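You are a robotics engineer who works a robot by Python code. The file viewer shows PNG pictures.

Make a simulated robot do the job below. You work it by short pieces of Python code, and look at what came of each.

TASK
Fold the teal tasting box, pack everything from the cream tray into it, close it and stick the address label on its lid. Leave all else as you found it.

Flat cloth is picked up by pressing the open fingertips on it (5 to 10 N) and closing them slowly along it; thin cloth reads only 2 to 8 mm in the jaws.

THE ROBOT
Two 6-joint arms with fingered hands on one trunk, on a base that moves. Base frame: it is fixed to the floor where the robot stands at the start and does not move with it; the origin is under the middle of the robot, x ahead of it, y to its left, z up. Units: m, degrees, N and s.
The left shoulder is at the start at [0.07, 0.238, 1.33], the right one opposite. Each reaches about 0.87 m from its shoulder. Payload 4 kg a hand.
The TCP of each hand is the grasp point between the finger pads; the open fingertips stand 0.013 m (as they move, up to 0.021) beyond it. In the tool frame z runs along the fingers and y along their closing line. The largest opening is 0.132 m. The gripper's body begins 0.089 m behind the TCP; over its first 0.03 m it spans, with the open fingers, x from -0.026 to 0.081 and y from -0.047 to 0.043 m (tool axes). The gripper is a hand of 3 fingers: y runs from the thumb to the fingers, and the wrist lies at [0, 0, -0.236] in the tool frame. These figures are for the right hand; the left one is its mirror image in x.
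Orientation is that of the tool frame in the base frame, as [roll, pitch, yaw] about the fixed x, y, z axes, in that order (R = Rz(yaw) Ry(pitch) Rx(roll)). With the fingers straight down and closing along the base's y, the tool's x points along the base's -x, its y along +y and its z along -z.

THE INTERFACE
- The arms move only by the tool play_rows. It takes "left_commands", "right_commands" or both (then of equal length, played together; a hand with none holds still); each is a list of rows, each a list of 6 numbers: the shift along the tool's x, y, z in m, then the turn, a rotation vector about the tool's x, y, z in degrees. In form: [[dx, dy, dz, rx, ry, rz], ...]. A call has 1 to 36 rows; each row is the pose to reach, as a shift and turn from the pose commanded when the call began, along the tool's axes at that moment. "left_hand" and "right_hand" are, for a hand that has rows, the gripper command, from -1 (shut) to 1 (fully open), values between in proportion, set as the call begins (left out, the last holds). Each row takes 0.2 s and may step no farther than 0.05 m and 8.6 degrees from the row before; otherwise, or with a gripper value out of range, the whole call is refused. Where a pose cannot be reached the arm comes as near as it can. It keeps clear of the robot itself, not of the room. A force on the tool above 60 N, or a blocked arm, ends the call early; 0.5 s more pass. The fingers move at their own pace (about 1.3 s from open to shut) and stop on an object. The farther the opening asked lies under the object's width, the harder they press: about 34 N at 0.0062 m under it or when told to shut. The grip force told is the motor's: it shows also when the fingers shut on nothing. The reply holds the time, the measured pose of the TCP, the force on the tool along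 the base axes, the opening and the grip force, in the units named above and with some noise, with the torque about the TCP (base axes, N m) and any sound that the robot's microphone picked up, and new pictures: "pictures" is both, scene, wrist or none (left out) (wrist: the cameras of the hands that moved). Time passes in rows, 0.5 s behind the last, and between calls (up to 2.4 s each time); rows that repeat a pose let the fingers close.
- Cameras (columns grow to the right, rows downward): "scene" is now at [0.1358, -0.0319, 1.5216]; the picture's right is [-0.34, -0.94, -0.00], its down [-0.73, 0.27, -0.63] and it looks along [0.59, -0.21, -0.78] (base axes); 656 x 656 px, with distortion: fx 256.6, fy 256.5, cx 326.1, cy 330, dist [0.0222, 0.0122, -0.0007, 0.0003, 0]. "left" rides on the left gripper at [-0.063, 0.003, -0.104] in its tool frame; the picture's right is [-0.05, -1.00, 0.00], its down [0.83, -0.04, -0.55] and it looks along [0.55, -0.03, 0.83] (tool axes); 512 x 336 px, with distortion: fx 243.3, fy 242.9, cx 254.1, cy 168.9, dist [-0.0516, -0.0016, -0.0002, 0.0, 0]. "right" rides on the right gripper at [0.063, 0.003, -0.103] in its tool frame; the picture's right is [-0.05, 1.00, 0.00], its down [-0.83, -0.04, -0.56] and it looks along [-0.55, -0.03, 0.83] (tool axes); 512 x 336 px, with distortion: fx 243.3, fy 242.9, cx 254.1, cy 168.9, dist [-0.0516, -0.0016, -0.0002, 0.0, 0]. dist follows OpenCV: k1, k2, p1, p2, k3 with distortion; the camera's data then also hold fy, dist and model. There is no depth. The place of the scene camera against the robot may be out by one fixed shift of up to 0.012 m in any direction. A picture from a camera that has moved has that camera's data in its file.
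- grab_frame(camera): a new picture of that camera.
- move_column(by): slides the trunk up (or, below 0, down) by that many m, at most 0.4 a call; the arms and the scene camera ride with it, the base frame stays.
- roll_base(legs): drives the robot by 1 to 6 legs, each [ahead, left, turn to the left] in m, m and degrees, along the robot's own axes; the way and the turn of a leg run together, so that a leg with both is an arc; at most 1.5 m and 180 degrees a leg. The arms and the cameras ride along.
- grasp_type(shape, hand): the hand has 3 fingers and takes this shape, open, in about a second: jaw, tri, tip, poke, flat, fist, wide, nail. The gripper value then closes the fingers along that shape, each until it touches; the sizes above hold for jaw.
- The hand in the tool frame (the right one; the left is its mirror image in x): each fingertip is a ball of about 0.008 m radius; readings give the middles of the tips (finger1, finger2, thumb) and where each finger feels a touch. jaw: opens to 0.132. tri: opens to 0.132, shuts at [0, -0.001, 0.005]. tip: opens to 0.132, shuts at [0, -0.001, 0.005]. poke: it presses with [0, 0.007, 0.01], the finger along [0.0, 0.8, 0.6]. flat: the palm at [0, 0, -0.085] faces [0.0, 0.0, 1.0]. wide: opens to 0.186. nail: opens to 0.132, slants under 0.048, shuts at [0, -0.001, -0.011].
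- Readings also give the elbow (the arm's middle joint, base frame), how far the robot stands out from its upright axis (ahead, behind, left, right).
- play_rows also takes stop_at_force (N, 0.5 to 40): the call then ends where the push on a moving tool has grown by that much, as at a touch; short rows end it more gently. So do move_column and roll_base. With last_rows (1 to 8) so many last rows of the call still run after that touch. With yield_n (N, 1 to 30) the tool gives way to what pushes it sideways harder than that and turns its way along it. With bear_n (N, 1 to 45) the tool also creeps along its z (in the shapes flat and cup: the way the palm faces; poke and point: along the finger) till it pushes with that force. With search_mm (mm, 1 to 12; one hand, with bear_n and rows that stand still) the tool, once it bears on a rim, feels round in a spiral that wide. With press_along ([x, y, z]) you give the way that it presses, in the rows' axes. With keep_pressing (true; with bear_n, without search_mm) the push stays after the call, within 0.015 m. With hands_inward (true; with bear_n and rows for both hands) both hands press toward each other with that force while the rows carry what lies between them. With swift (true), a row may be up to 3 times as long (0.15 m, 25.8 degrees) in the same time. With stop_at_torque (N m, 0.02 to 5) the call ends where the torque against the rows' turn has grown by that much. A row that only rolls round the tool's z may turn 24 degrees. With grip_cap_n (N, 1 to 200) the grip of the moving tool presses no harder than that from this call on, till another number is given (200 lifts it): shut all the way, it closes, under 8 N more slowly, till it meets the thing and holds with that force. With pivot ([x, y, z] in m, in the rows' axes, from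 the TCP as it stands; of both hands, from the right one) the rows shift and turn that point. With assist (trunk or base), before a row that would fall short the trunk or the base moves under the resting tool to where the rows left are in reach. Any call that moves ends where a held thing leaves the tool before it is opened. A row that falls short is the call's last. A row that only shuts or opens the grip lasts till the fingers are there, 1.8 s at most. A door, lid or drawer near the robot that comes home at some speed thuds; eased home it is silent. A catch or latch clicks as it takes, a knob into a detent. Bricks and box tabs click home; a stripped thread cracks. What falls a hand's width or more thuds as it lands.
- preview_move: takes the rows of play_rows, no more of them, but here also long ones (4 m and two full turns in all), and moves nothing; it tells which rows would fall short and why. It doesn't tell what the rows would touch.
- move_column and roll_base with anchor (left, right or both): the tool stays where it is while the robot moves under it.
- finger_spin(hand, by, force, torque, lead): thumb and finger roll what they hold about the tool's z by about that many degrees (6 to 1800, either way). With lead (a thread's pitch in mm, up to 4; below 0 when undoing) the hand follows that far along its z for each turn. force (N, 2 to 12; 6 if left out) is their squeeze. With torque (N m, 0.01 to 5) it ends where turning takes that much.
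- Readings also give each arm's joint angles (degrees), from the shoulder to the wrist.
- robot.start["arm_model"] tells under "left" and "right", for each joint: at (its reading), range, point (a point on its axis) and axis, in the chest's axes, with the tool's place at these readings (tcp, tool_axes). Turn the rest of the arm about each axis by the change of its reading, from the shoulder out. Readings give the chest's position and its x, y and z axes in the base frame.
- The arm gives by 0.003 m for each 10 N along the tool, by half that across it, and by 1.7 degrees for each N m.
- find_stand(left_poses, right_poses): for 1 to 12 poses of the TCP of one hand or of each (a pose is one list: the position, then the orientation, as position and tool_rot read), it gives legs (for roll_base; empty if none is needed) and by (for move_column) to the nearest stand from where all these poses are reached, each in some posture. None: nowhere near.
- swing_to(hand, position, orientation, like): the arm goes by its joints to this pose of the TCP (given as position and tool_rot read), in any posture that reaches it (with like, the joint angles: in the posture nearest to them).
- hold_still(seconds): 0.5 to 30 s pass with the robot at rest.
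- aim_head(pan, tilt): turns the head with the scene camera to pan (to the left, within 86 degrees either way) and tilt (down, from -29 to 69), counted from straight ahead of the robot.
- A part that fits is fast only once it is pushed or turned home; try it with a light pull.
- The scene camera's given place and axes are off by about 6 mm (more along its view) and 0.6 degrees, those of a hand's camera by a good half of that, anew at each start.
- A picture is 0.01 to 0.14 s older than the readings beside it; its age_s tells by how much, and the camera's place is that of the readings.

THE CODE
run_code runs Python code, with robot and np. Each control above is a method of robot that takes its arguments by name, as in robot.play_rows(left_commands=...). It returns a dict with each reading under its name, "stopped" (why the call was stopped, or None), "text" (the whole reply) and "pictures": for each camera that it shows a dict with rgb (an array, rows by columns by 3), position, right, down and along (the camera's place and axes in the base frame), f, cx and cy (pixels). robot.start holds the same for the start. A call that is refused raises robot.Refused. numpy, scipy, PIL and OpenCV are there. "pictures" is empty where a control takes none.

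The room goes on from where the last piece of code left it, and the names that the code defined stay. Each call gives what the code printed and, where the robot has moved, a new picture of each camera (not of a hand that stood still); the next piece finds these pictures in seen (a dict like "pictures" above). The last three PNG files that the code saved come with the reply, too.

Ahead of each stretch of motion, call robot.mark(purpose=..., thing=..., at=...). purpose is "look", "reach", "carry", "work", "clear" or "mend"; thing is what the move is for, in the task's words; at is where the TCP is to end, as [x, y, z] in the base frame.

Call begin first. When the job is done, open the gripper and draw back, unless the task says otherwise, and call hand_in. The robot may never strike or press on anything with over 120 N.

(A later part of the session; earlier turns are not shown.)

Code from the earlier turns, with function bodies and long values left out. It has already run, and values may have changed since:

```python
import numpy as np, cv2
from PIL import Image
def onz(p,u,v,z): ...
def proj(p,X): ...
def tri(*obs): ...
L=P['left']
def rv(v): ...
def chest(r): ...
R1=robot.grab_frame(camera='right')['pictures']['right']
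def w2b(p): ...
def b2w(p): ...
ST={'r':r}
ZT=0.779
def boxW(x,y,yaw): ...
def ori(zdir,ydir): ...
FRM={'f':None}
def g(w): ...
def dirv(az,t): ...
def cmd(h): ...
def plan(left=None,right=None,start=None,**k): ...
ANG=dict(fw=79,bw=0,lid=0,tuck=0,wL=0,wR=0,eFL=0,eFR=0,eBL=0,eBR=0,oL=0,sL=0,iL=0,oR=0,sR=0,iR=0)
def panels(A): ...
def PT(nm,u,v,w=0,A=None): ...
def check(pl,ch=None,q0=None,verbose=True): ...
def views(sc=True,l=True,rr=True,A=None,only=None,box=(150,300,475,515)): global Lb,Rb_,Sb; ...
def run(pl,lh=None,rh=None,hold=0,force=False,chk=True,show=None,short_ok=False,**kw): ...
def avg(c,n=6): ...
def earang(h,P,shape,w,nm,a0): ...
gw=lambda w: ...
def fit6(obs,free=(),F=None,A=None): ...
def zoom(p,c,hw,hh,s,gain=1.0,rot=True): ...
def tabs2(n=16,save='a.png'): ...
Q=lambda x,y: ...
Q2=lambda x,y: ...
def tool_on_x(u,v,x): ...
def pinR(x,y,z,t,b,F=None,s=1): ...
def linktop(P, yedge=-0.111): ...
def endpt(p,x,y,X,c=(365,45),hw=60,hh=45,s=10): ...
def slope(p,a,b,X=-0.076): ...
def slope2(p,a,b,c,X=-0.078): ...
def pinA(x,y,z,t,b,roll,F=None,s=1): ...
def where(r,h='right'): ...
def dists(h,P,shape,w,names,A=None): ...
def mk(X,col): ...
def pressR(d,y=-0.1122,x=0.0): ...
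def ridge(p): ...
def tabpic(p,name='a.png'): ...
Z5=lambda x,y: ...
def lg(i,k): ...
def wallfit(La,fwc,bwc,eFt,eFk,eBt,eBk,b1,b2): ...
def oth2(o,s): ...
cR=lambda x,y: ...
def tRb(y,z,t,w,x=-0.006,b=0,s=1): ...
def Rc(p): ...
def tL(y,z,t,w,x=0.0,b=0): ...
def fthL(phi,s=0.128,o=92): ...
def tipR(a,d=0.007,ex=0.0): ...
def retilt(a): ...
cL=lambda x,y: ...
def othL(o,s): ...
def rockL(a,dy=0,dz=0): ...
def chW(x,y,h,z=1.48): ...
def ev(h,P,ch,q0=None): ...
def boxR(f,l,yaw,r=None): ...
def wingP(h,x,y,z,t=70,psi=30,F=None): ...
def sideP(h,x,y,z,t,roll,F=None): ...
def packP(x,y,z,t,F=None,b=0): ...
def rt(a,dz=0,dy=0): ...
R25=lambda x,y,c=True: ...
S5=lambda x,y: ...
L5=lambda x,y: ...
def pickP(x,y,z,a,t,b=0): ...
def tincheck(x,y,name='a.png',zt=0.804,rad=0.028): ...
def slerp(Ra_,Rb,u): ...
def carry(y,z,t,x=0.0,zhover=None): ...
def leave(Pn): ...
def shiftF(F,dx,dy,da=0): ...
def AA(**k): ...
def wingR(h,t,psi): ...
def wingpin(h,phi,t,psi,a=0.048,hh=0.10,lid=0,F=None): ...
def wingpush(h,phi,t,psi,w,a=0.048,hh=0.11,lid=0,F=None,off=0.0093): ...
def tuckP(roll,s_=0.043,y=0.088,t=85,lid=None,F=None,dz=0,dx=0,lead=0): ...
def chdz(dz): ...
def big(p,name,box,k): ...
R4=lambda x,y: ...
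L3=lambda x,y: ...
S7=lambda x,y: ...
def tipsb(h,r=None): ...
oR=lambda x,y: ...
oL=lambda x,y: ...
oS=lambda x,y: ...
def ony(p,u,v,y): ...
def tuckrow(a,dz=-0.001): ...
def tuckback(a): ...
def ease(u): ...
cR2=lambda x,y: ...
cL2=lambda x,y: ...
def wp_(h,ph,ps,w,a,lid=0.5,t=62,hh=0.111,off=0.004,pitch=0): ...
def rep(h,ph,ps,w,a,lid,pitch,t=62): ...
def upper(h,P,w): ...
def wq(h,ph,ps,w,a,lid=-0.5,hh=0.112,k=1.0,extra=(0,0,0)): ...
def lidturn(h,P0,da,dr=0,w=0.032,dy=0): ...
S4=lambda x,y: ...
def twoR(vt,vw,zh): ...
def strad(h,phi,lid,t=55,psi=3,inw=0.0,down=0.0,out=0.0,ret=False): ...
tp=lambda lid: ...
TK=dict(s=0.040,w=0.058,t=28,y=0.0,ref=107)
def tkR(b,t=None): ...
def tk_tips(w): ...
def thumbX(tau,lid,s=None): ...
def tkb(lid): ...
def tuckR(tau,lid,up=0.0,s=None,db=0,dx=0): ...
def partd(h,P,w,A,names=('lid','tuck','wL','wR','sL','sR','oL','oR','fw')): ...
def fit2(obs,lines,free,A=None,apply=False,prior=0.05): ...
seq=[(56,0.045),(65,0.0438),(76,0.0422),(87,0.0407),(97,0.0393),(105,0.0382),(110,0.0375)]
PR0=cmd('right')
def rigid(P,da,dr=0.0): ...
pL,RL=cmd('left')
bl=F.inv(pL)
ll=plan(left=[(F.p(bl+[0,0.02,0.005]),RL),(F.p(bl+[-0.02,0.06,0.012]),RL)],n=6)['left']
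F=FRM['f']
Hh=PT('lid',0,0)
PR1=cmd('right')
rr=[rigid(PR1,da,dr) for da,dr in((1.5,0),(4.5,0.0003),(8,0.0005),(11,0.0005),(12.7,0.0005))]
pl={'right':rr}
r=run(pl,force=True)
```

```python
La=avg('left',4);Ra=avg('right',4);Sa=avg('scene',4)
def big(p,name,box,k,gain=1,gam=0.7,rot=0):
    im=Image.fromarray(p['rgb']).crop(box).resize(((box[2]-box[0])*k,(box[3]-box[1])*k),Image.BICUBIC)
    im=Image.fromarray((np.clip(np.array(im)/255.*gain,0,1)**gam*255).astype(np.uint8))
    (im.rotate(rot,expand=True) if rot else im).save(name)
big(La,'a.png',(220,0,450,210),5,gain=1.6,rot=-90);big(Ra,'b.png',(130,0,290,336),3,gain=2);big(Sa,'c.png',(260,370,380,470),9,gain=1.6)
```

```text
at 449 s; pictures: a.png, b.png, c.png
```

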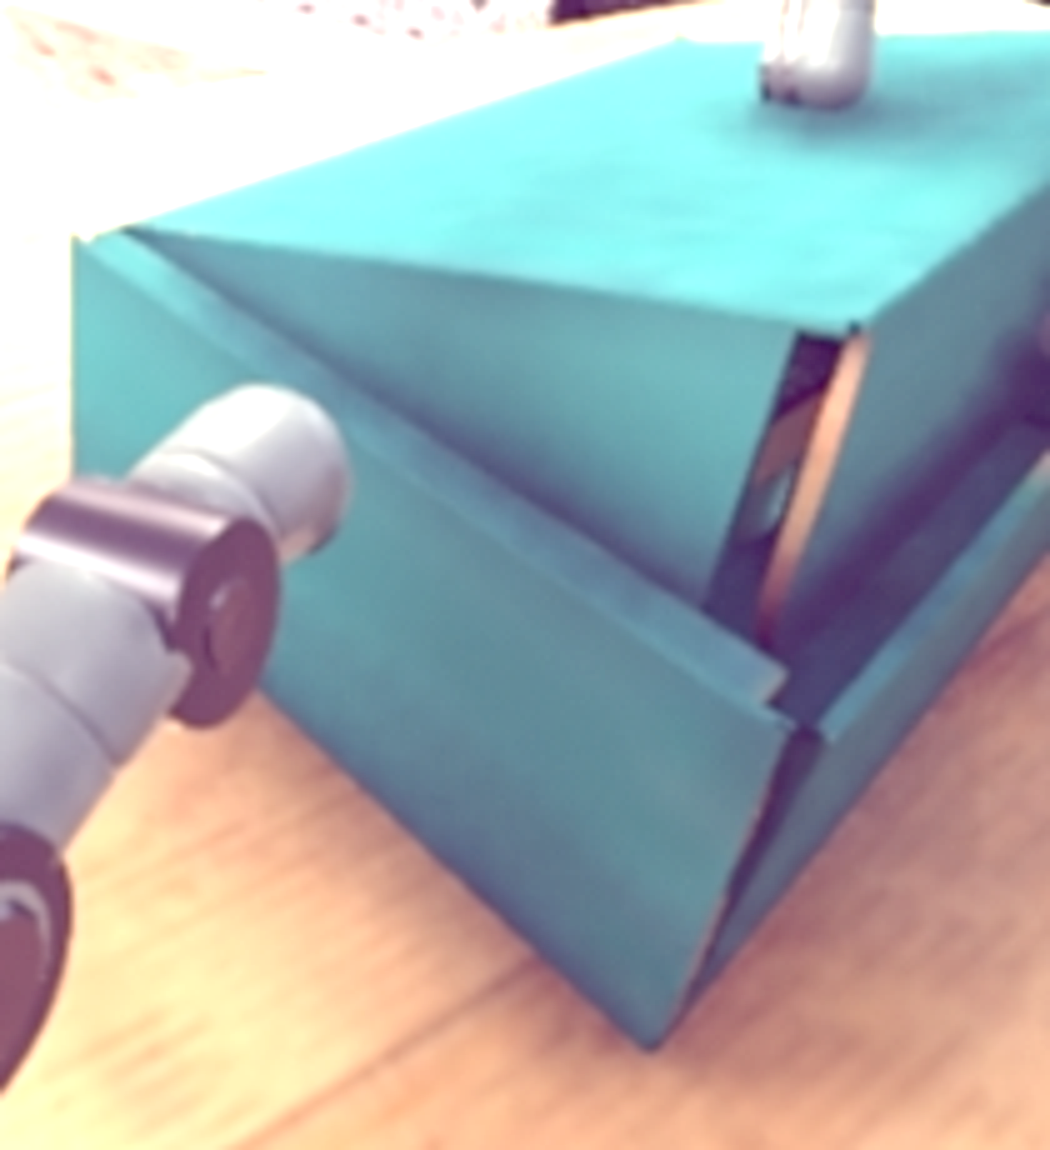

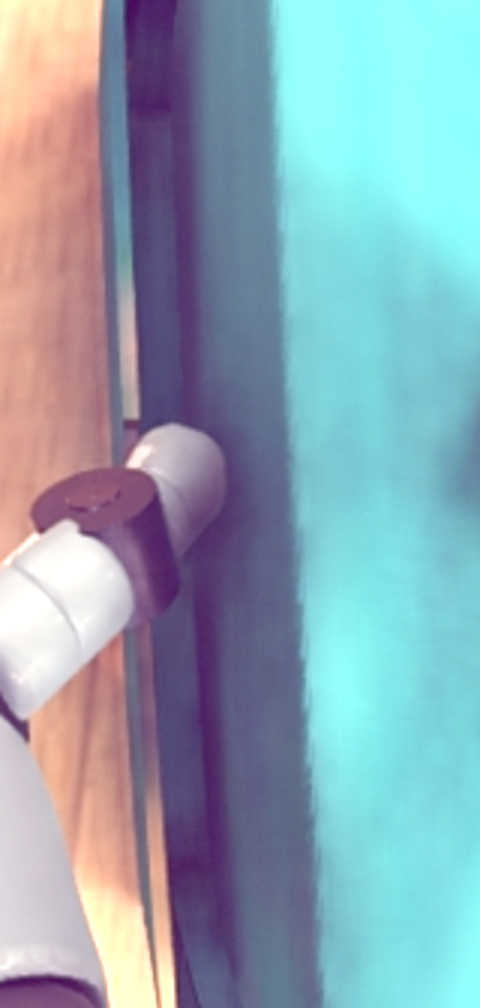

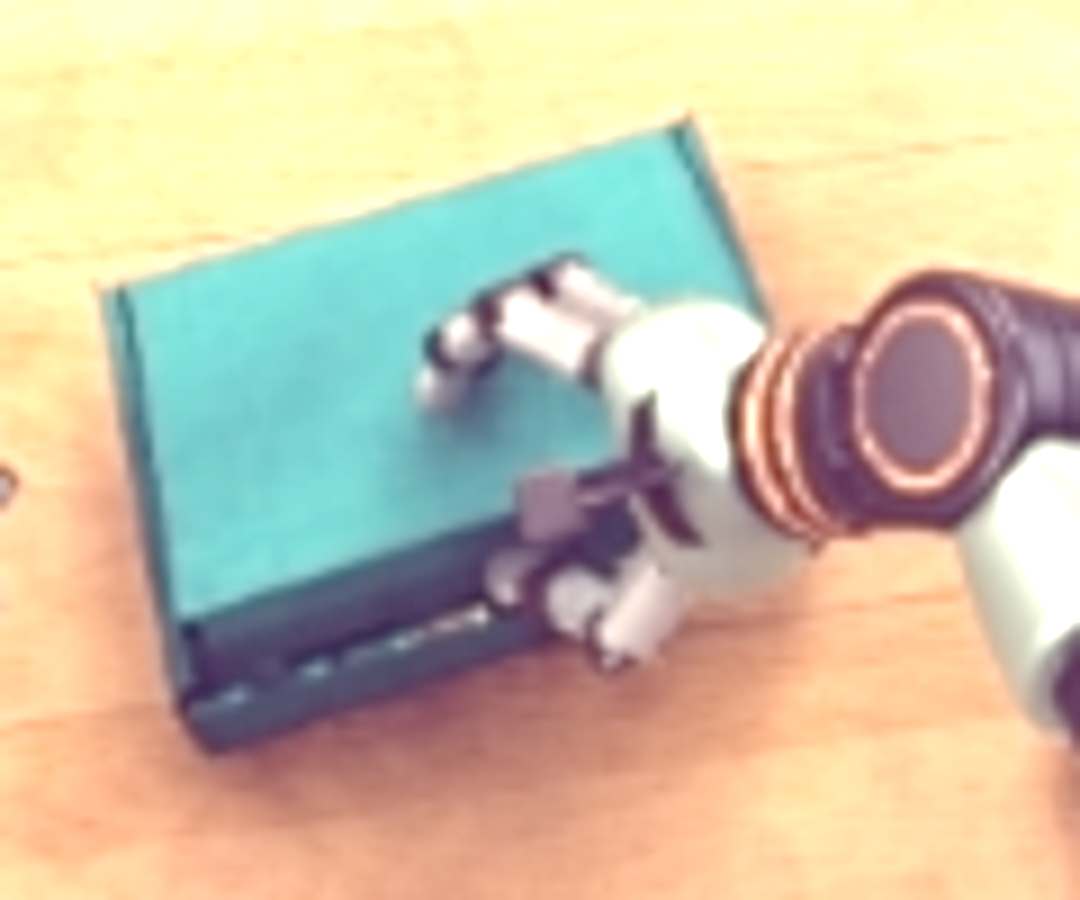

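```python
F=FRM['f']
def lidR(lid,u,b,w,y=-0.0144,off=0.006,t=33):
    R=tkR(b,t);ff=np.array([-0.012,w/2+0.008,0.005])
    return F.p(PT('lid',u,y,-off,AA(lid=lid))-R@ff),F.R@R
Pc=cmd('right');Mi=np.linalg.inv(panels(AA(lid=73.5))['lid'][0])
print('cmd f2',(Mi@np.r_[F.inv(Pc[0]+Pc[1]@np.array([-0.012,0.05/2+0.008,0.005])),1])[:3],'real f2',(Mi@np.r_[F.inv(tipsb('right')[1]),1])[:3], 'b',np.degrees(np.arctan2(*((F.R.T@Pc[1])[[2,0],1]))))
a=[lidR(l_,u,b,0.064) for l_,u,b in((74.5,0.0885,23,),(75.5,0.088,19),(76.5,0.087,16))]
bb=[lidR(l_,u,b,0.088) for l_,u,b in((78,0.086,13),(81,0.085,9),(85,0.0835,6),(89,0.083,4),(91.5,0.0825,4),(92.5,0.0825,4))]
print(F.inv(Pc[0]));
for P,l_ in zip(a,(74.5,75.5,76.5)): print(F.inv(P[0]),partd('right',P,0.064,AA(lid=l_,tuck=98,wL=88,wR=88)))
for P,l_ in zip(bb,(78,81,85,89,91.5,92.5)): print(F.inv(P[0]),partd('right',P,0.088,AA(lid=l_,tuck=90+(92.5-l_)/2,wL=88,wR=88)))
check({'right':a+bb})
```

```text
cmd f2 [ 0.0902 -0.0136 -0.0032] real f2 [ 0.0885 -0.0144 -0.0064] b 26.368207297046876
[-0.0394 -0.0063  0.1042]
[-0.0441 -0.0071  0.1042] lid-f10t 7, lid-f20t -3, tuck-th0t 2, fw-th0t 1
[-0.0445 -0.0071  0.1055] lid-f10t 8, lid-f20t -3, tuck-th0t 5, fw-th0t 4
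[-0.0442 -0.0071  0.106 ] lid-f10t 8, lid-f20t -3, tuck-th0t 6, fw-th0t 7
[-0.0556 -0.0071  0.103 ] lid-f10t 9, lid-f20t -3
[-0.0559 -0.0071  0.1022] lid-f10t 9, lid-f20t -3
[-0.0556 -0.0071  0.099 ] lid-f10t 10, lid-f20t -3
[-0.0559 -0.0071  0.0951] lid-f10t 10, lid-f20t -3
[-0.0558 -0.0071  0.0914] lid-f10t 10, lid-f20t -3
[-0.0559 -0.0071  0.09  ] lid-f10t 10, lid-f20t -3
right 9 rows ikerr 0.000 card 0.029 rods 0.362 q [ -3.  -4.   0.  79.  31. -73.  -7.] j2margin 5 j4min 79 |j5|max 34 |j6| 58-74 |j7|max 20
at 449 s; pictures: none, as the robot has not moved
```

```python
a=[lidR(l_,u,b,0.064,off=0.0035) for l_,u,b in((74.5,0.089,23,),(75.5,0.088,19),(77,0.087,16))]
bb=[lidR(l_,u,b,0.088,off=0.004) for l_,u,b in((78.5,0.086,13),(81.5,0.085,9),(85,0.0835,6),(88.5,0.083,4),(91,0.0825,4),(92,0.0825,4))]
robot.mark(purpose='work',thing='lid of the tasting box: push it shut',at=[float(v) for v in bb[-1][0]])
r=run({'right':a},rh=g(0.064),force=True);print(r['right_fingertips'])
assert abs(r['right_force'][2])<10 and r['right_touch'][1] is not None
r=run({'right':bb},rh=g(0.088),force=True);print(r['right_fingertips'])
La=avg('left',3);Ra=avg('right',3);Sa=avg('scene',3)
big(La,'a.png',(220,0,450,210),4,gain=1.3,rot=-90);big(Sa,'c.png',(260,370,380,470),8,gain=1.3)
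```

```text
right p [-0.0433 -0.0081  0.1055] F [-0.2  0.8  4.2] w 0.0651 g 0.0 tips [[-0.0065, 0.0038, 0.1193], [0.0021, -0.0151, 0.1079], [-0.0819, -0.0056, 0.0904]]
   touch [None, [0.0052, -0.0135, 0.0989], None]
   stops so far : 2, the hardest at 61 N
[[0.0116, 0.0392, 0.0043], [-0.0116, 0.0442, 0.0053], [0.0001, -0.0413, 0.0041]]
right p [-0.0529 -0.0081  0.0907] F [1.9 0.3 4.5] w 0.0922 g 0.2 tips [[-0.0007, 0.0052, 0.097], [0.0035, -0.0151, 0.0842], [-0.1056, -0.0061, 0.0828]]
   touch [None, [0.0088, -0.0145, 0.075], None]
   stops so far : 2, the hardest at 61 N
[[0.0124, 0.0525, 0.0057], [-0.0117, 0.0557, 0.0057], [-0.0003, -0.0531, 0.0039]]
at 452 s; pictures: scene, right, a.png, c.png
```

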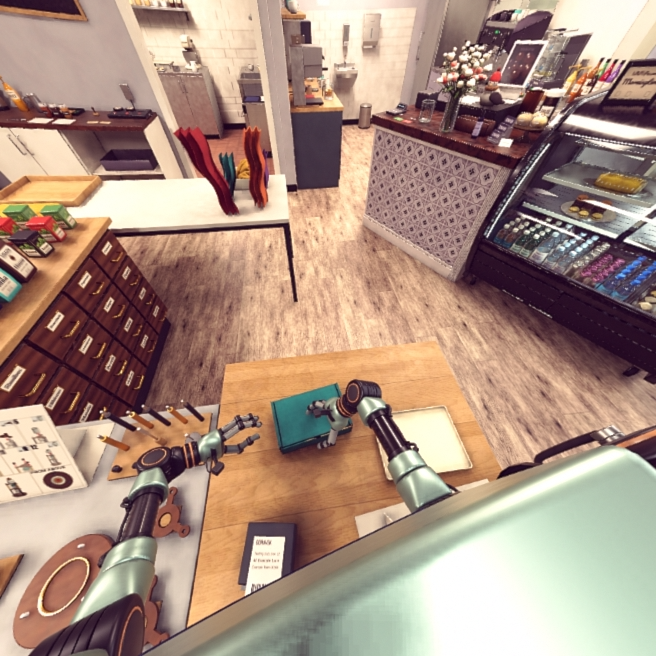

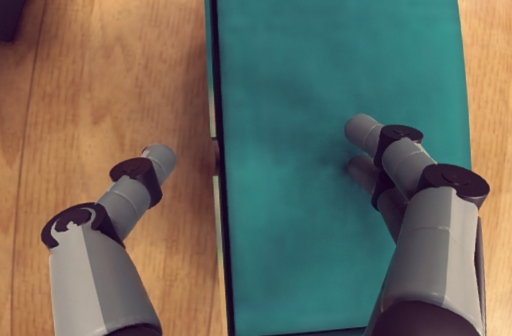

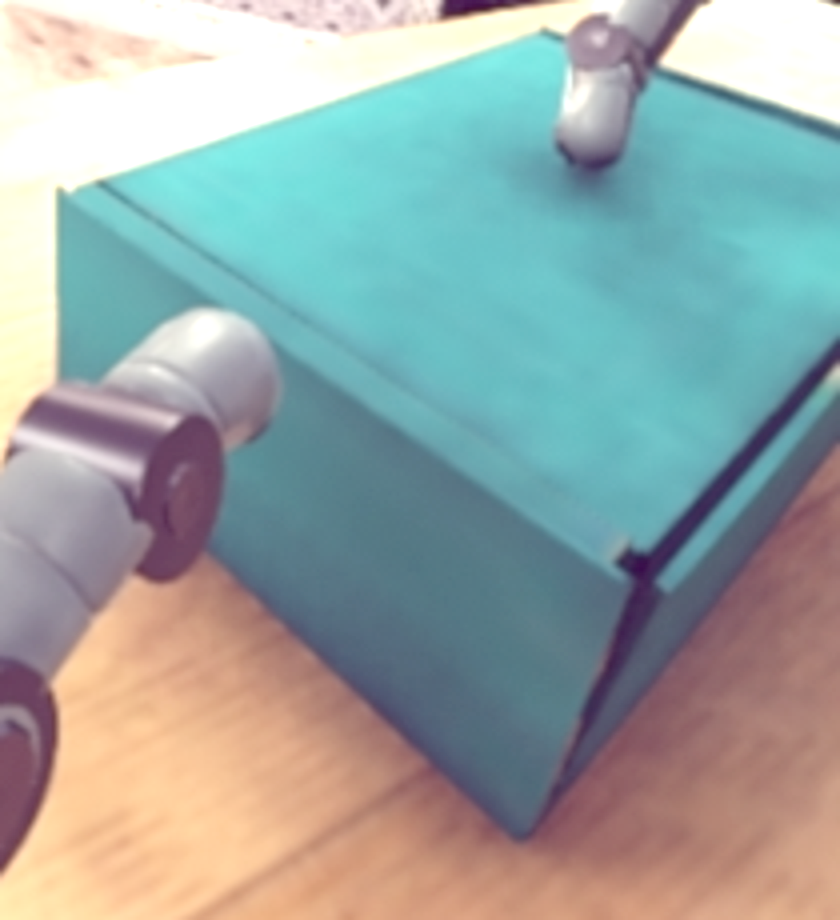

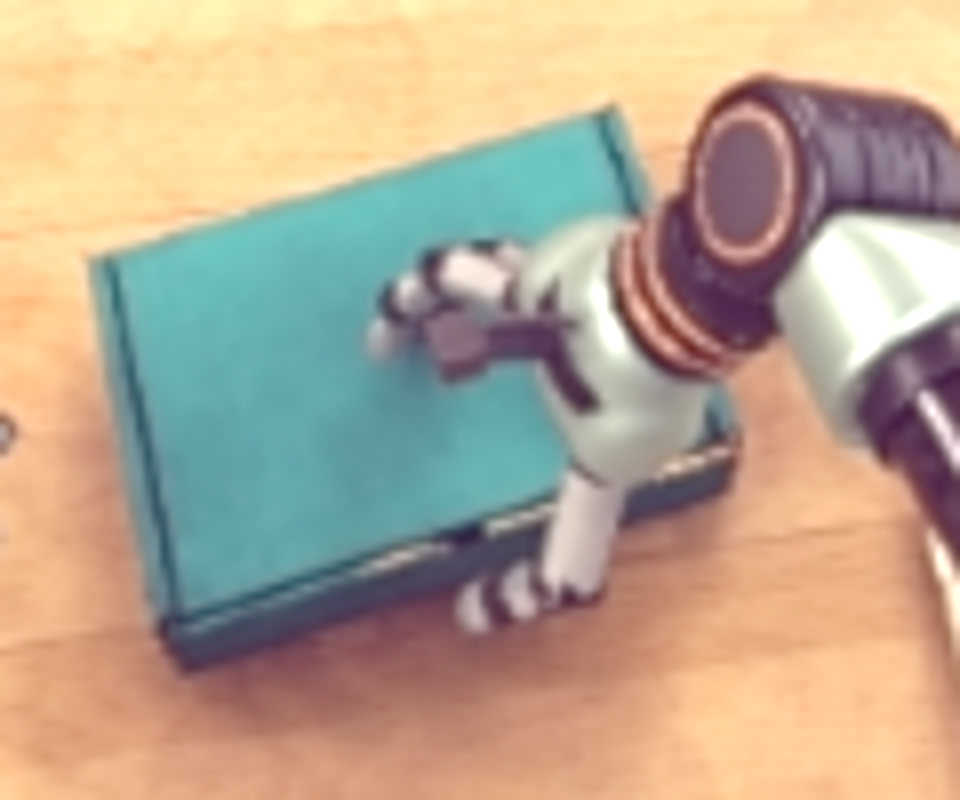

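```python
p0,R0=cmd('right')
pl={'right':[(p0+np.array([0,0,-d])+F.R@[0.25*d,0,0],R0) for d in(0.002,0.004,0.006,0.008)]}
r=run(pl,stop_at_force=5);print(r['right_fingertips'])
La=avg('left',3)
big(La,'a.png',(220,0,450,210),4,gain=1.3,rot=-90)
```

```text
STOPPED: stopped in row 3 (right hand): the force on the tool changed by as much as was asked; the commanded pose now l
right p [-0.0506 -0.0073  0.0906] F [-1.  -0.5  3.5] w 0.0875 g 0.2 tips [[0.0015, 0.0061, 0.0975], [-0.0011, -0.014, 0.0832], [-0.1032, -0.0052, 0.0821]]
   touch [None, [0.003, -0.0125, 0.0742], None]
   stops so far : 2, the hardest at 61 N
[[0.0124, 0.0525, 0.0057], [-0.0121, 0.0486, 0.0066], [-0.0003, -0.0531, 0.0039]]
at 453 s; pictures: scene, right, a.png
```

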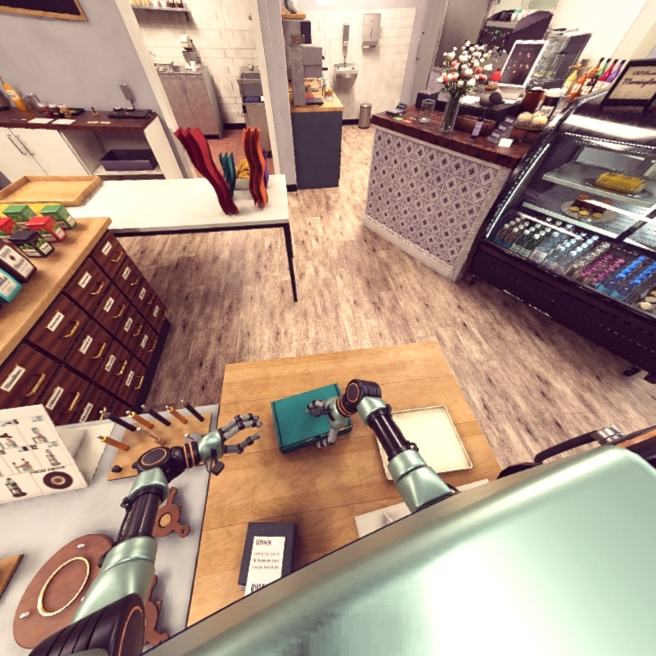

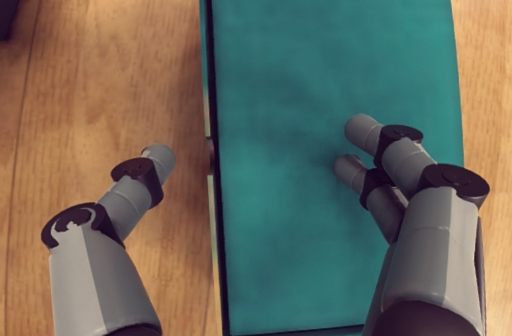

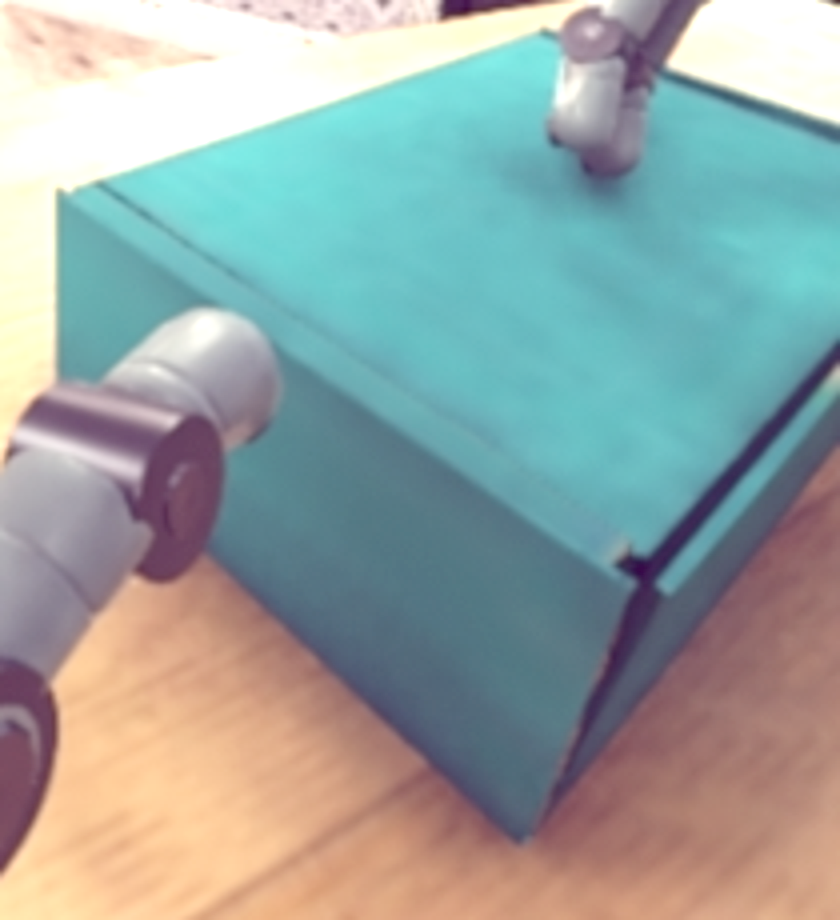

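```python
Sa=avg('scene',4)
big(Sa,'a.png',(220,505,320,615),9,gam=1)
S0=robot.start['pictures']['scene'];print({k:v for k,v in S0.items() if k!='rgb'})
uv=proj(S0,np.array([w2b([0.17,0.13,0.83])]))[0];print(uv)
u,v=int(uv[0]),int(uv[1]);big(S0,'b.png',(u-50,v-45,u+50,v+45),10,gam=1)
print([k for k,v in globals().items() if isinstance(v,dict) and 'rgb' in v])
import glob;print(sorted(glob.glob('*.png')),glob.glob('*.pkl'),glob.glob('*.np*'))
```

```text
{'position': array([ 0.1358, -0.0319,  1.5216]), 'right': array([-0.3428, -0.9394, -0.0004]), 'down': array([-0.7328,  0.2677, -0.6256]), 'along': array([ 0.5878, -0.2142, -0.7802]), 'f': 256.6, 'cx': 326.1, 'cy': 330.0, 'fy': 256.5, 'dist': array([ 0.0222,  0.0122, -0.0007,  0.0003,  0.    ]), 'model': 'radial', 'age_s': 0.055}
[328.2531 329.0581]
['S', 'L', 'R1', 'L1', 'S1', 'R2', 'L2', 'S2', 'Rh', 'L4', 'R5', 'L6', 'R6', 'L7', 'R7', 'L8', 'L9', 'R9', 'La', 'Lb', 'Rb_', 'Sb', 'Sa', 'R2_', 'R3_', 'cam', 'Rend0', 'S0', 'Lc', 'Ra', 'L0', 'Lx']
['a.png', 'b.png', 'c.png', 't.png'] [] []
at 453 s; pictures: a.png, b.png
```

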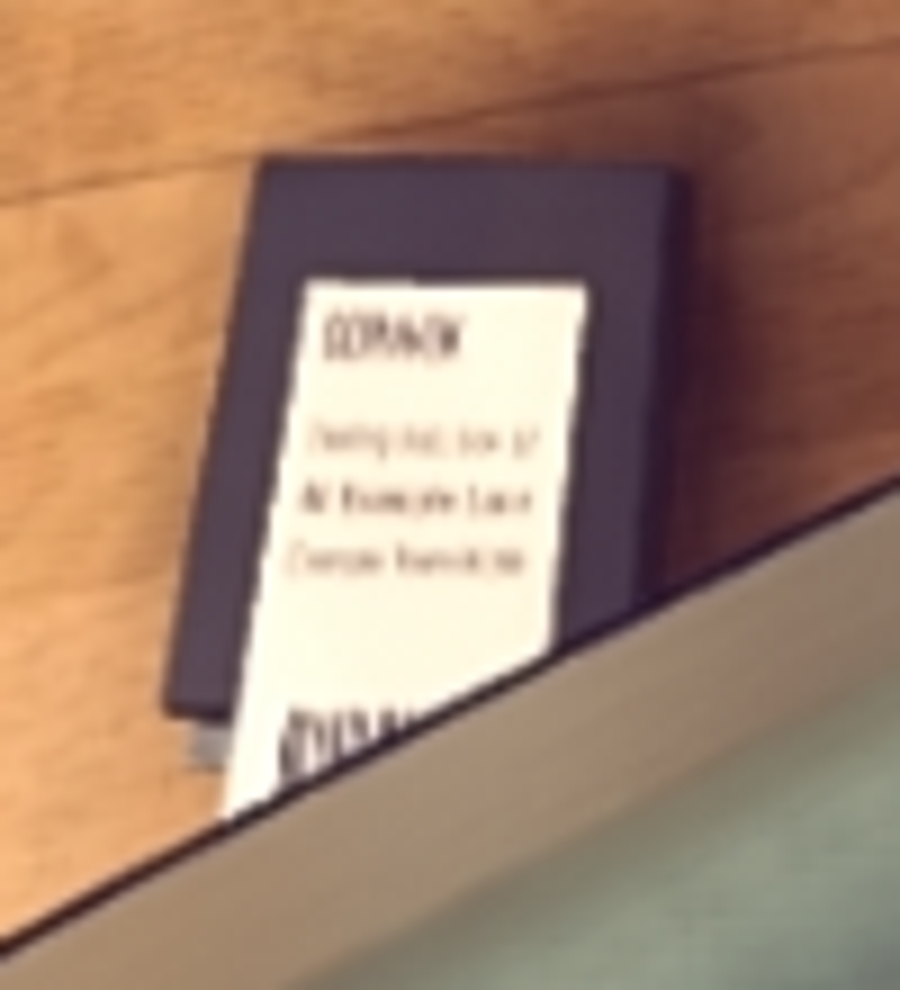

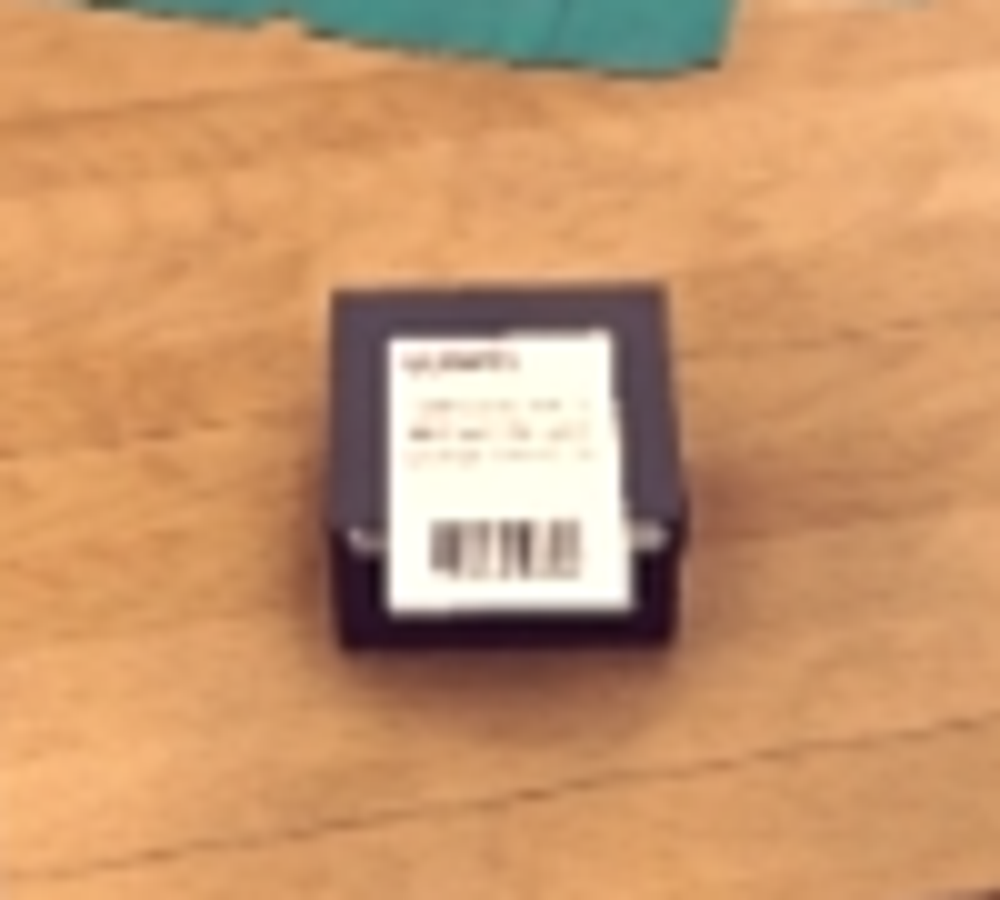

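```python
a9=lambda x,y:(Sa,220+(x+.5)/9-.5,505+(y+.5)/9-.5);b10=lambda x,y:(S0,278+(x+.5)/10-.5,284+(y+.5)/10-.5)
for nm,p,q in(('disp FL',(258,160),(332,290)),('disp FR',(668,168),(666,284)),('disp NL',(165,712),(327,528)),('plate NL',(188,770),(352,548)),('lab FL',(305,283),(388,337)),('lab FR',(587,290),(611,332)),('bar L top',(287,708),(432,521))):
    X,e=tri(a9(*p),b10(*q));print(nm,b2w(X),e)
for z in(0.85,0.86,0.87):
    print(z,[b2w(onz(*b10(*q),z))[:2].round(4).tolist() for q in((388,337),(611,332),(387,611),(633,608),(327,528),(688,520))])
print([b2w(onz(*b10(*q),0.781))[:2].round(4).tolist() for q in((340,650),(677,645))])
names=['S','L','R1','L1','S1','R2','L2','S2','Rh','L4','R5','L6','R6','L7','R7','L8','L9','R9','R2_','R3_','cam','Rend0','Lc','L0','Lx']
from PIL import ImageDraw
sheet=Image.new('RGB',(5*300,5*200))
for i,n in enumerate(names):
    im=Image.fromarray(globals()[n]['rgb']).resize((300,200));ImageDraw.Draw(im).text((3,3),n,fill=(255,255,0));sheet.paste(im,((i%5)*300,(i//5)*200))
sheet.save('a.png')
```

```text
disp FL [0.2443 0.1853 0.8496] [0.0068, 0.0068]
disp FR [0.2242 0.0688 0.8496] [0.0074, 0.0074]
disp NL [0.1381 0.2019 0.8498] [0.005, 0.005]
plate NL [0.1272 0.1951 0.8512] [0.0048, 0.0048]
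lab FL [0.2149 0.1698 0.8534] [0.0066, 0.0066]
lab FR [0.2014 0.093  0.8538] [0.0062, 0.0062]
bar L top [0.1332 0.1693 0.8524] [0.0068, 0.0068]
0.85 [[0.2142, 0.1636], [0.2015, 0.0867], [0.0985, 0.1837], [0.0845, 0.106], [0.1353, 0.1975], [0.1157, 0.0801]]
0.86 [[0.2054, 0.1648], [0.1929, 0.089], [0.0914, 0.1846], [0.0776, 0.1081], [0.1277, 0.1982], [0.1084, 0.0826]]
0.87 [[0.1966, 0.166], [0.1842, 0.0914], [0.0843, 0.1855], [0.0708, 0.1101], [0.12, 0.1989], [0.101, 0.085]]
[[0.134, 0.1965], [0.1135, 0.0803]]
at 453 s; pictures: a.png
```

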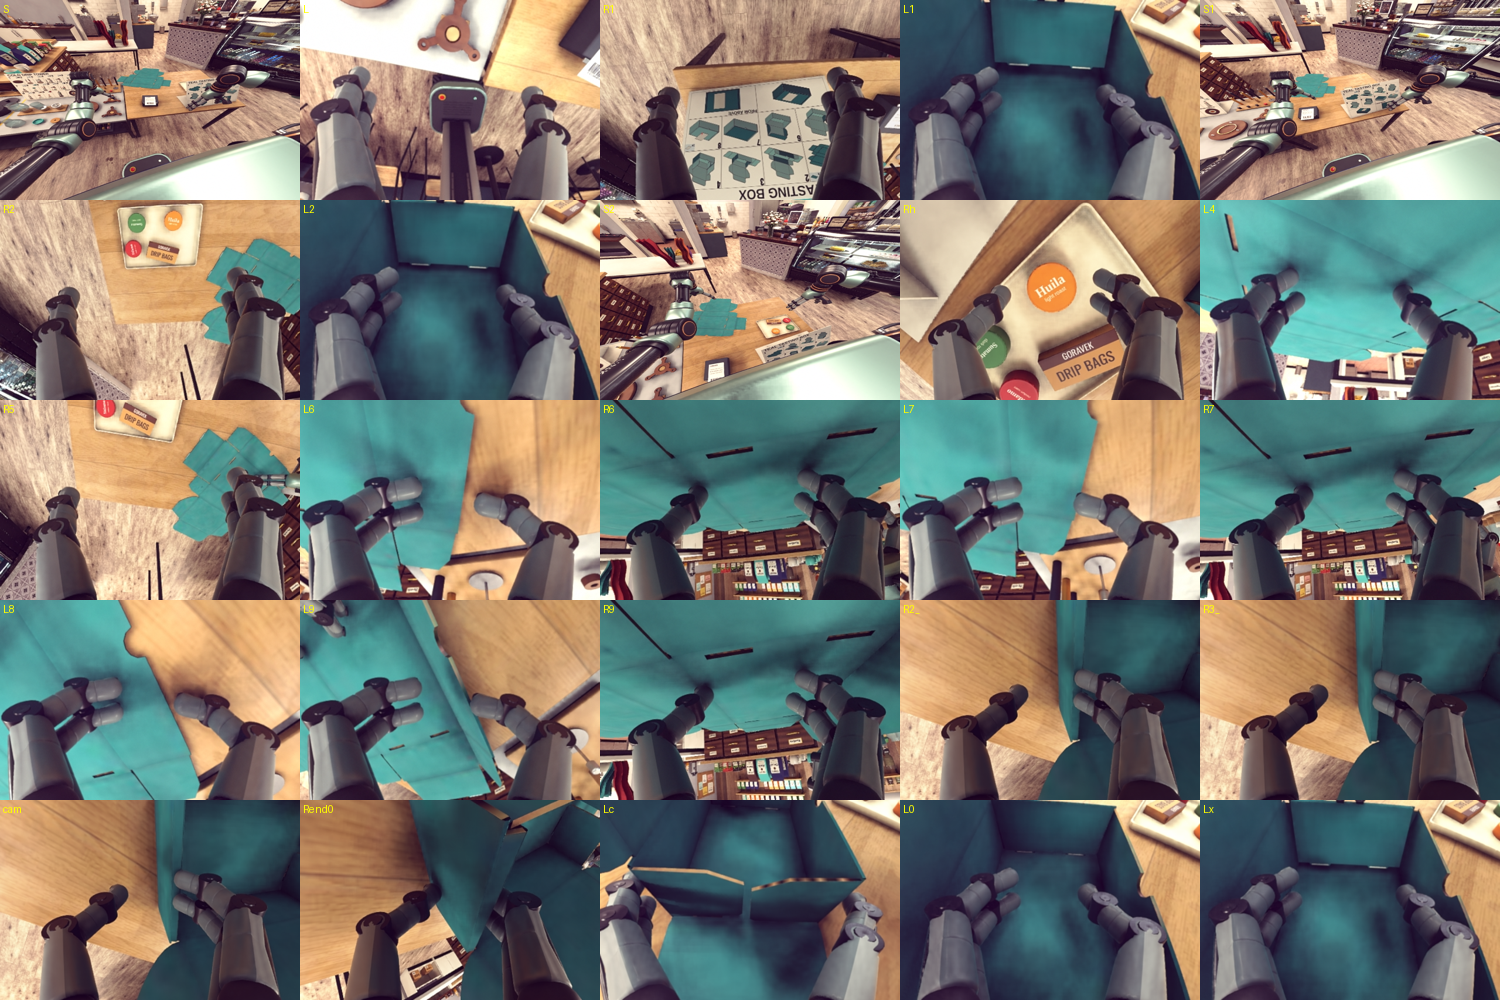

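```python
big(R1,'a.png',(130,110,400,336),5,gam=1,rot=180)
big(R1,'b.png',(150,125,260,200),12,gam=1,rot=180)
big(L,'c.png',(330,0,512,200),5,gam=1)
```

```text
at 453 s; pictures: a.png, b.png, c.png
```

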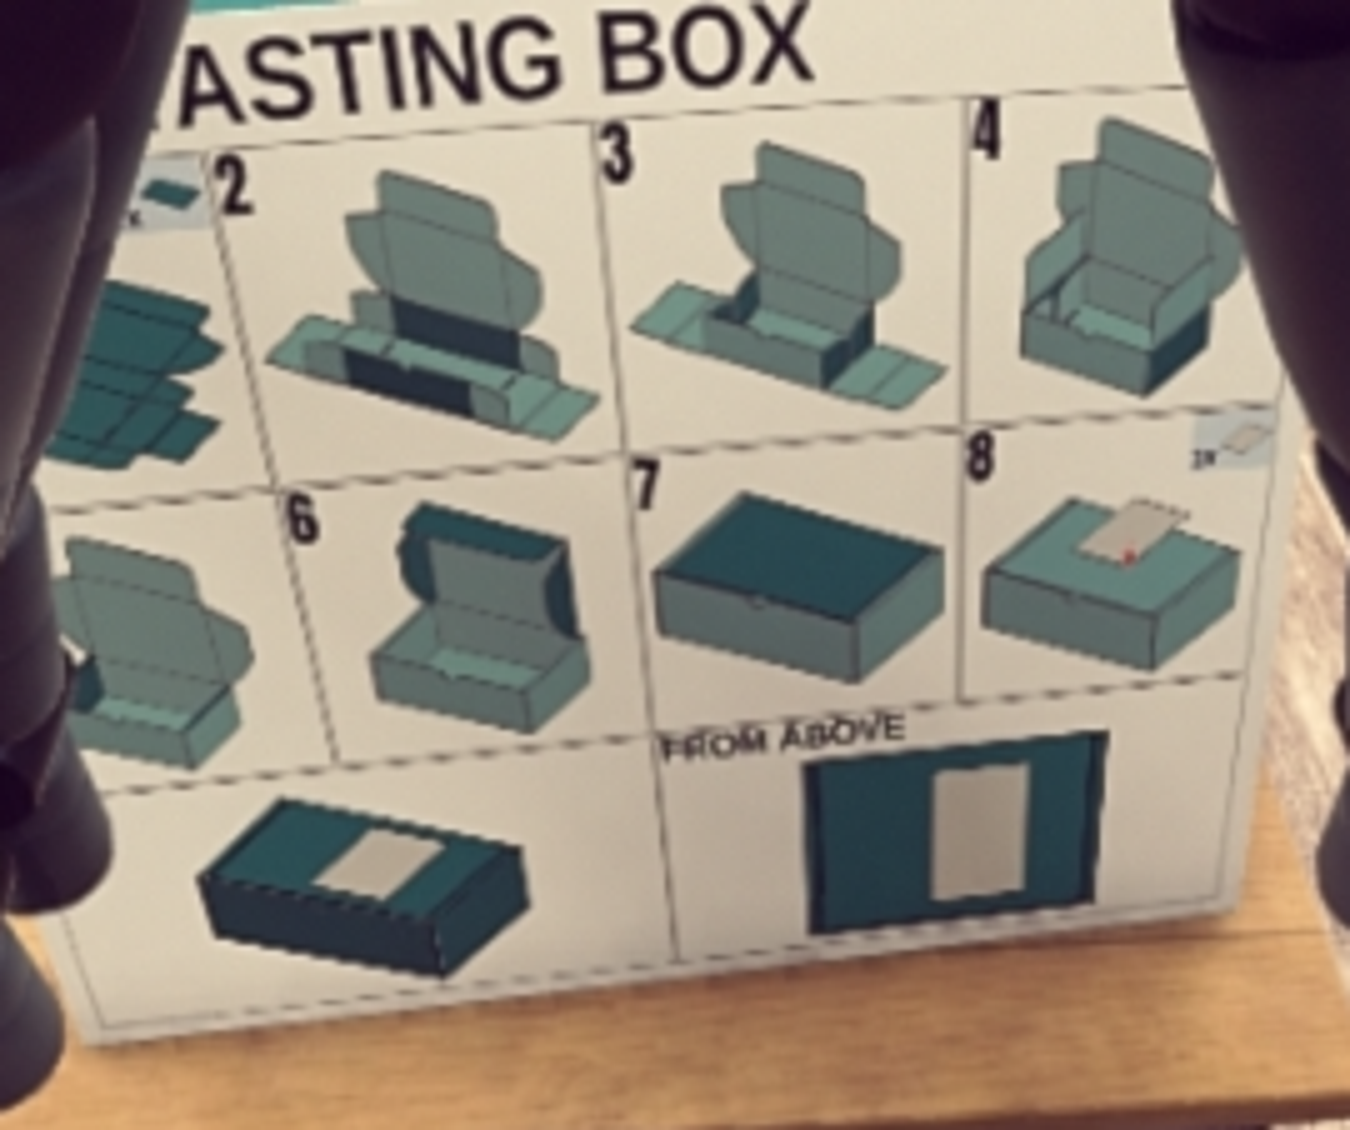

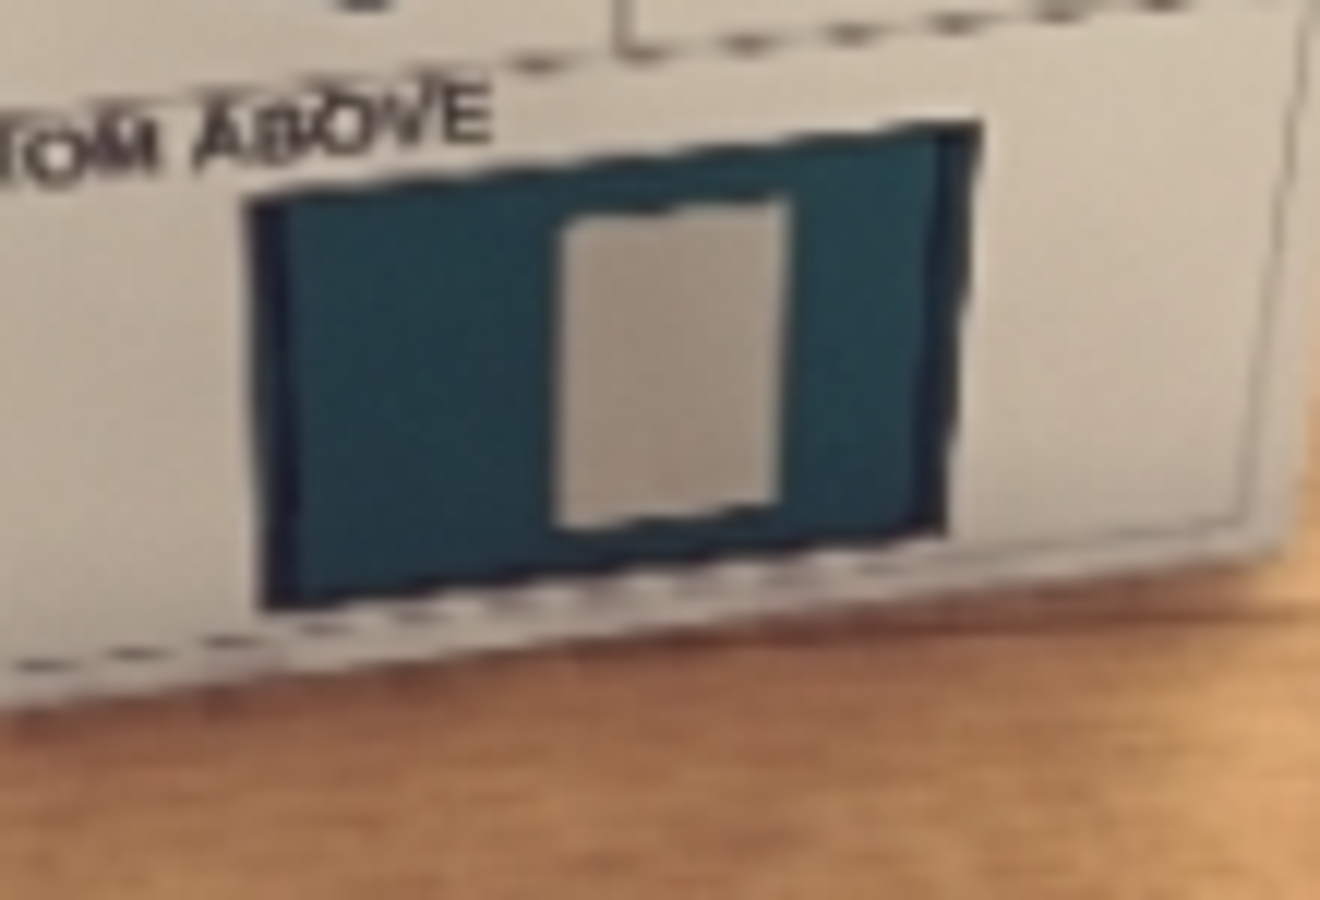

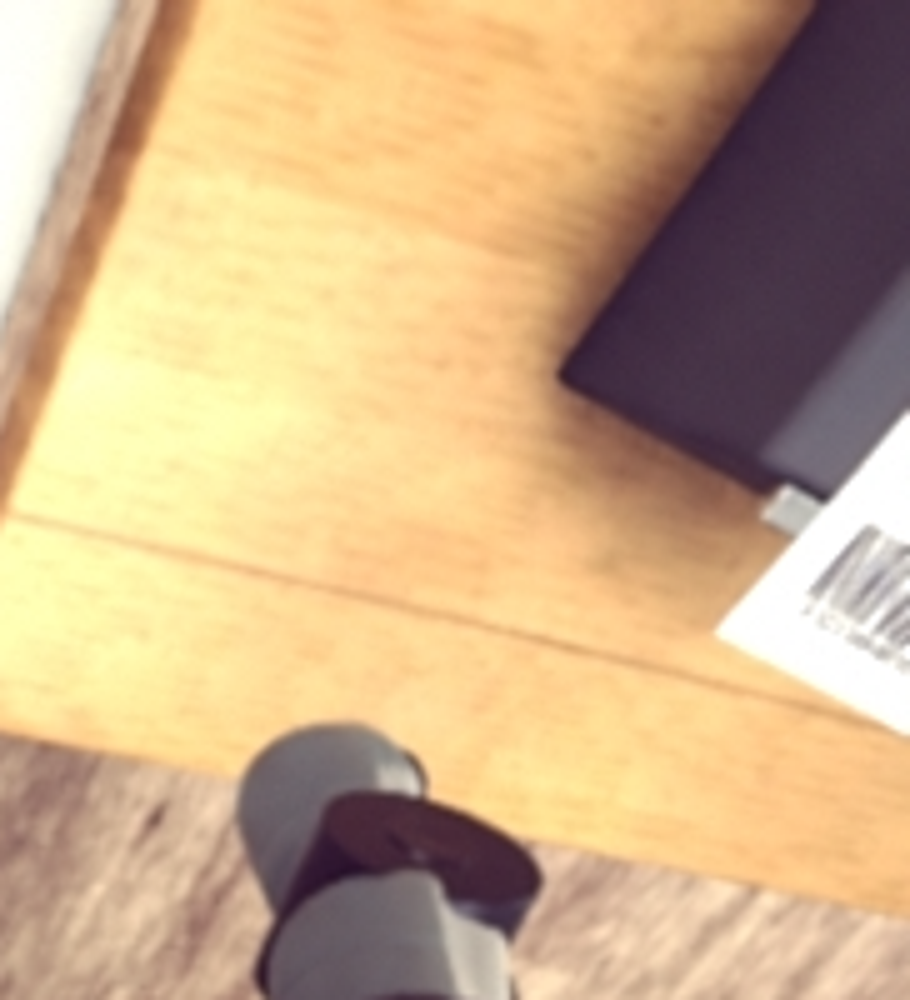

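```python
ZL=0.852
pts={k:b2w(onz(*a9(*v),ZL)) for k,v in dict(FL=(305,283),FR=(587,290),Ledge=(224,815),Redge=(549,650),dNL=(165,712),pNL=(188,770),dFL=(258,160)).items()}
for k,v in pts.items(): print(k,v)
ax=pts['FL']-pts['Ledge'];print('yaw',np.degrees(np.arctan2(ax[1],ax[0])),np.degrees(np.arctan2(*(pts['FR']-pts['Redge'])[[1,0]])),'width',np.linalg.norm(pts['FL']-pts['FR']))
LY=-9.7;ex=np.array([np.cos(np.radians(LY)),np.sin(np.radians(LY)),0]);NL=pts['FL']-0.117*ex;print('NL',NL,'plate at',(pts['pNL']-NL)@ex,'face at',(pts['dNL']-NL)@ex)
LF=boxW(NL[0],NL[1],LY)   # label frame: origin near-left corner, z measured from ZT
def labR(gam,pitch=0): return ori(dirv(-gam,90-pitch),[0,0,1])
def pickL(X,Y,dz,gam,back=0,pitch=0):
    R=labR(gam,pitch);return LF.p(np.array([X,Y,ZL-ZT+dz])-(0.005+back)*R[:,2]),LF.R@R
def placeL(F,gam,beta,X=0.014,Y=-0.02,yc=-0.02,xfar=0.061,lift=0.0):
    Q=rv([0,beta,0]);R=Q@labR(gam);p=np.array([xfar,yc+0.039,0.0785+lift])+Q@np.array([X-0.117,Y,0])
    return F.p(p-0.005*R[:,2]),F.R@R
ch=chest(ST['r']);F=FRM['f']
for gam in(35,45,55):
    P=pickL(0.014,-0.02,0,gam);print('pick',gam,ev('left',P,ch,[-20,15,0,50,70,-80,-100]))
    for dy in(0.05,0.085,0.11):
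        q,e,cd,j2=ev('left',placeL(shiftF(F,0,dy),gam,20),ch,[-10,0,0,60,70,-50,-100]);print('   place',dy,q.round(0),'e%.3f card %.3f j2 %.1f'%(e,cd,j2))
print(robot.start['arm_model']['left'])
```

```text
FL [0.2175 0.1764 0.852 ]
FR [0.204 0.099 0.852]
Ledge [0.12   0.1899 0.852 ]
Redge [0.1356 0.1102 0.852 ]
dNL [0.14   0.2062 0.852 ]
pNL [0.129  0.1994 0.852 ]
dFL [0.2467 0.1911 0.852 ]
yaw -7.880274614929233 -9.3210160583186 width 0.07859091226349843
NL [0.1021 0.1961 0.852 ] plate at 0.025954163357244684 face at 0.035640522117430004
pick 35 (array([ -18.1808,   11.6735,    0.    ,   19.2458,  127.1718,  -95.4263, -172.    ]), np.float64(0.01365391025400612), np.float64(0.2497645054865846), np.float64(21.17348825710036))
   place 0.05 [ -15.  -14.    0.   64.  103.  -36. -125.] e0.000 card 0.203 j2 -4.6
   place 0.085 [ -15.  -10.    0.   67.  104.  -37. -121.] e0.000 card 0.223 j2 -0.6
   place 0.11 [ -15.   -7.    0.   68.  105.  -38. -119.] e0.000 card 0.239 j2 2.4
pick 45 (array([ -13.0159,   13.3715,    0.    ,   15.3611,  117.0754,  -97.9214, -172.    ]), np.float64(0.012572245018943922), np.float64(0.2503787528857296), np.float64(22.871490520864608))
   place 0.05 [ -10.  -10.    0.   60.   99.  -45. -118.] e0.000 card 0.219 j2 -0.4
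   place 0.085 [ -10.   -6.    0.   61.  101.  -47. -116.] e0.000 card 0.241 j2 3.6
   place 0.11 [ -10.   -3.    0.   62.  103.  -48. -115.] e0.000 card 0.258 j2 6.4
pick 55 (array([  -7.8597,   14.509 ,    0.    ,   12.1801,  106.5775,  -99.8273, -172.    ]), np.float64(0.012787072182016728), np.float64(0.25087847281655873), np.float64(24.00902489446527))
   place 0.05 [  -3.   -6.    0.   51.   98.  -56. -116.] e0.000 card 0.239 j2 3.1
   place 0.085 [  -3.   -3.    0.   52.  100.  -58. -115.] e0.000 card 0.262 j2 6.7
   place 0.11 [  -3.   -0.    0.   52.  102.  -59. -114.] e0.000 card 0.280 j2 9.4
{'at': [50.79, -16.18, 0.0, 57.78, -10.76, -109.29, 99.08], 'range': [[-66.0, 170.0], [-23.0, 147.0], [0.0, 0.0], [2.0, 144.0], [-164.0, 164.0], [-115.0, 115.0], [-172.0, 172.0]], 'point': [[0.0666, 0.1697, 0.0004], [0.0666, 0.2395, 0.0003], [0.1383, 0.2126, -0.0579], [0.3244, 0.1499, -0.1704], [0.4272, 0.1278, -0.1643], [0.6269, 0.0961, -0.0926], [0.6271, 0.096, -0.1476]], 'axis': [[0.0, -1.0, 0.0014], [0.6302, 0.0011, 0.7764], [0.0, 0.0, 0.0], [-0.2164, -0.9601, 0.177], [-0.9307, 0.1482, -0.3344], [-0.1576, -0.9875, 0.0011], [-0.0041, 0.0017, 1.0]], 'slides': [False, False, False, False, False, False, False], 'tcp': [0.6278, 0.0957, -0.3289], 'tool_axes': [[-1.0, -0.0003, -0.0041], [-0.0003, 1.0, -0.0017], [0.0041, -0.0017, -1.0]]}
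at 453 s; pictures: none, as the robot has not moved
```

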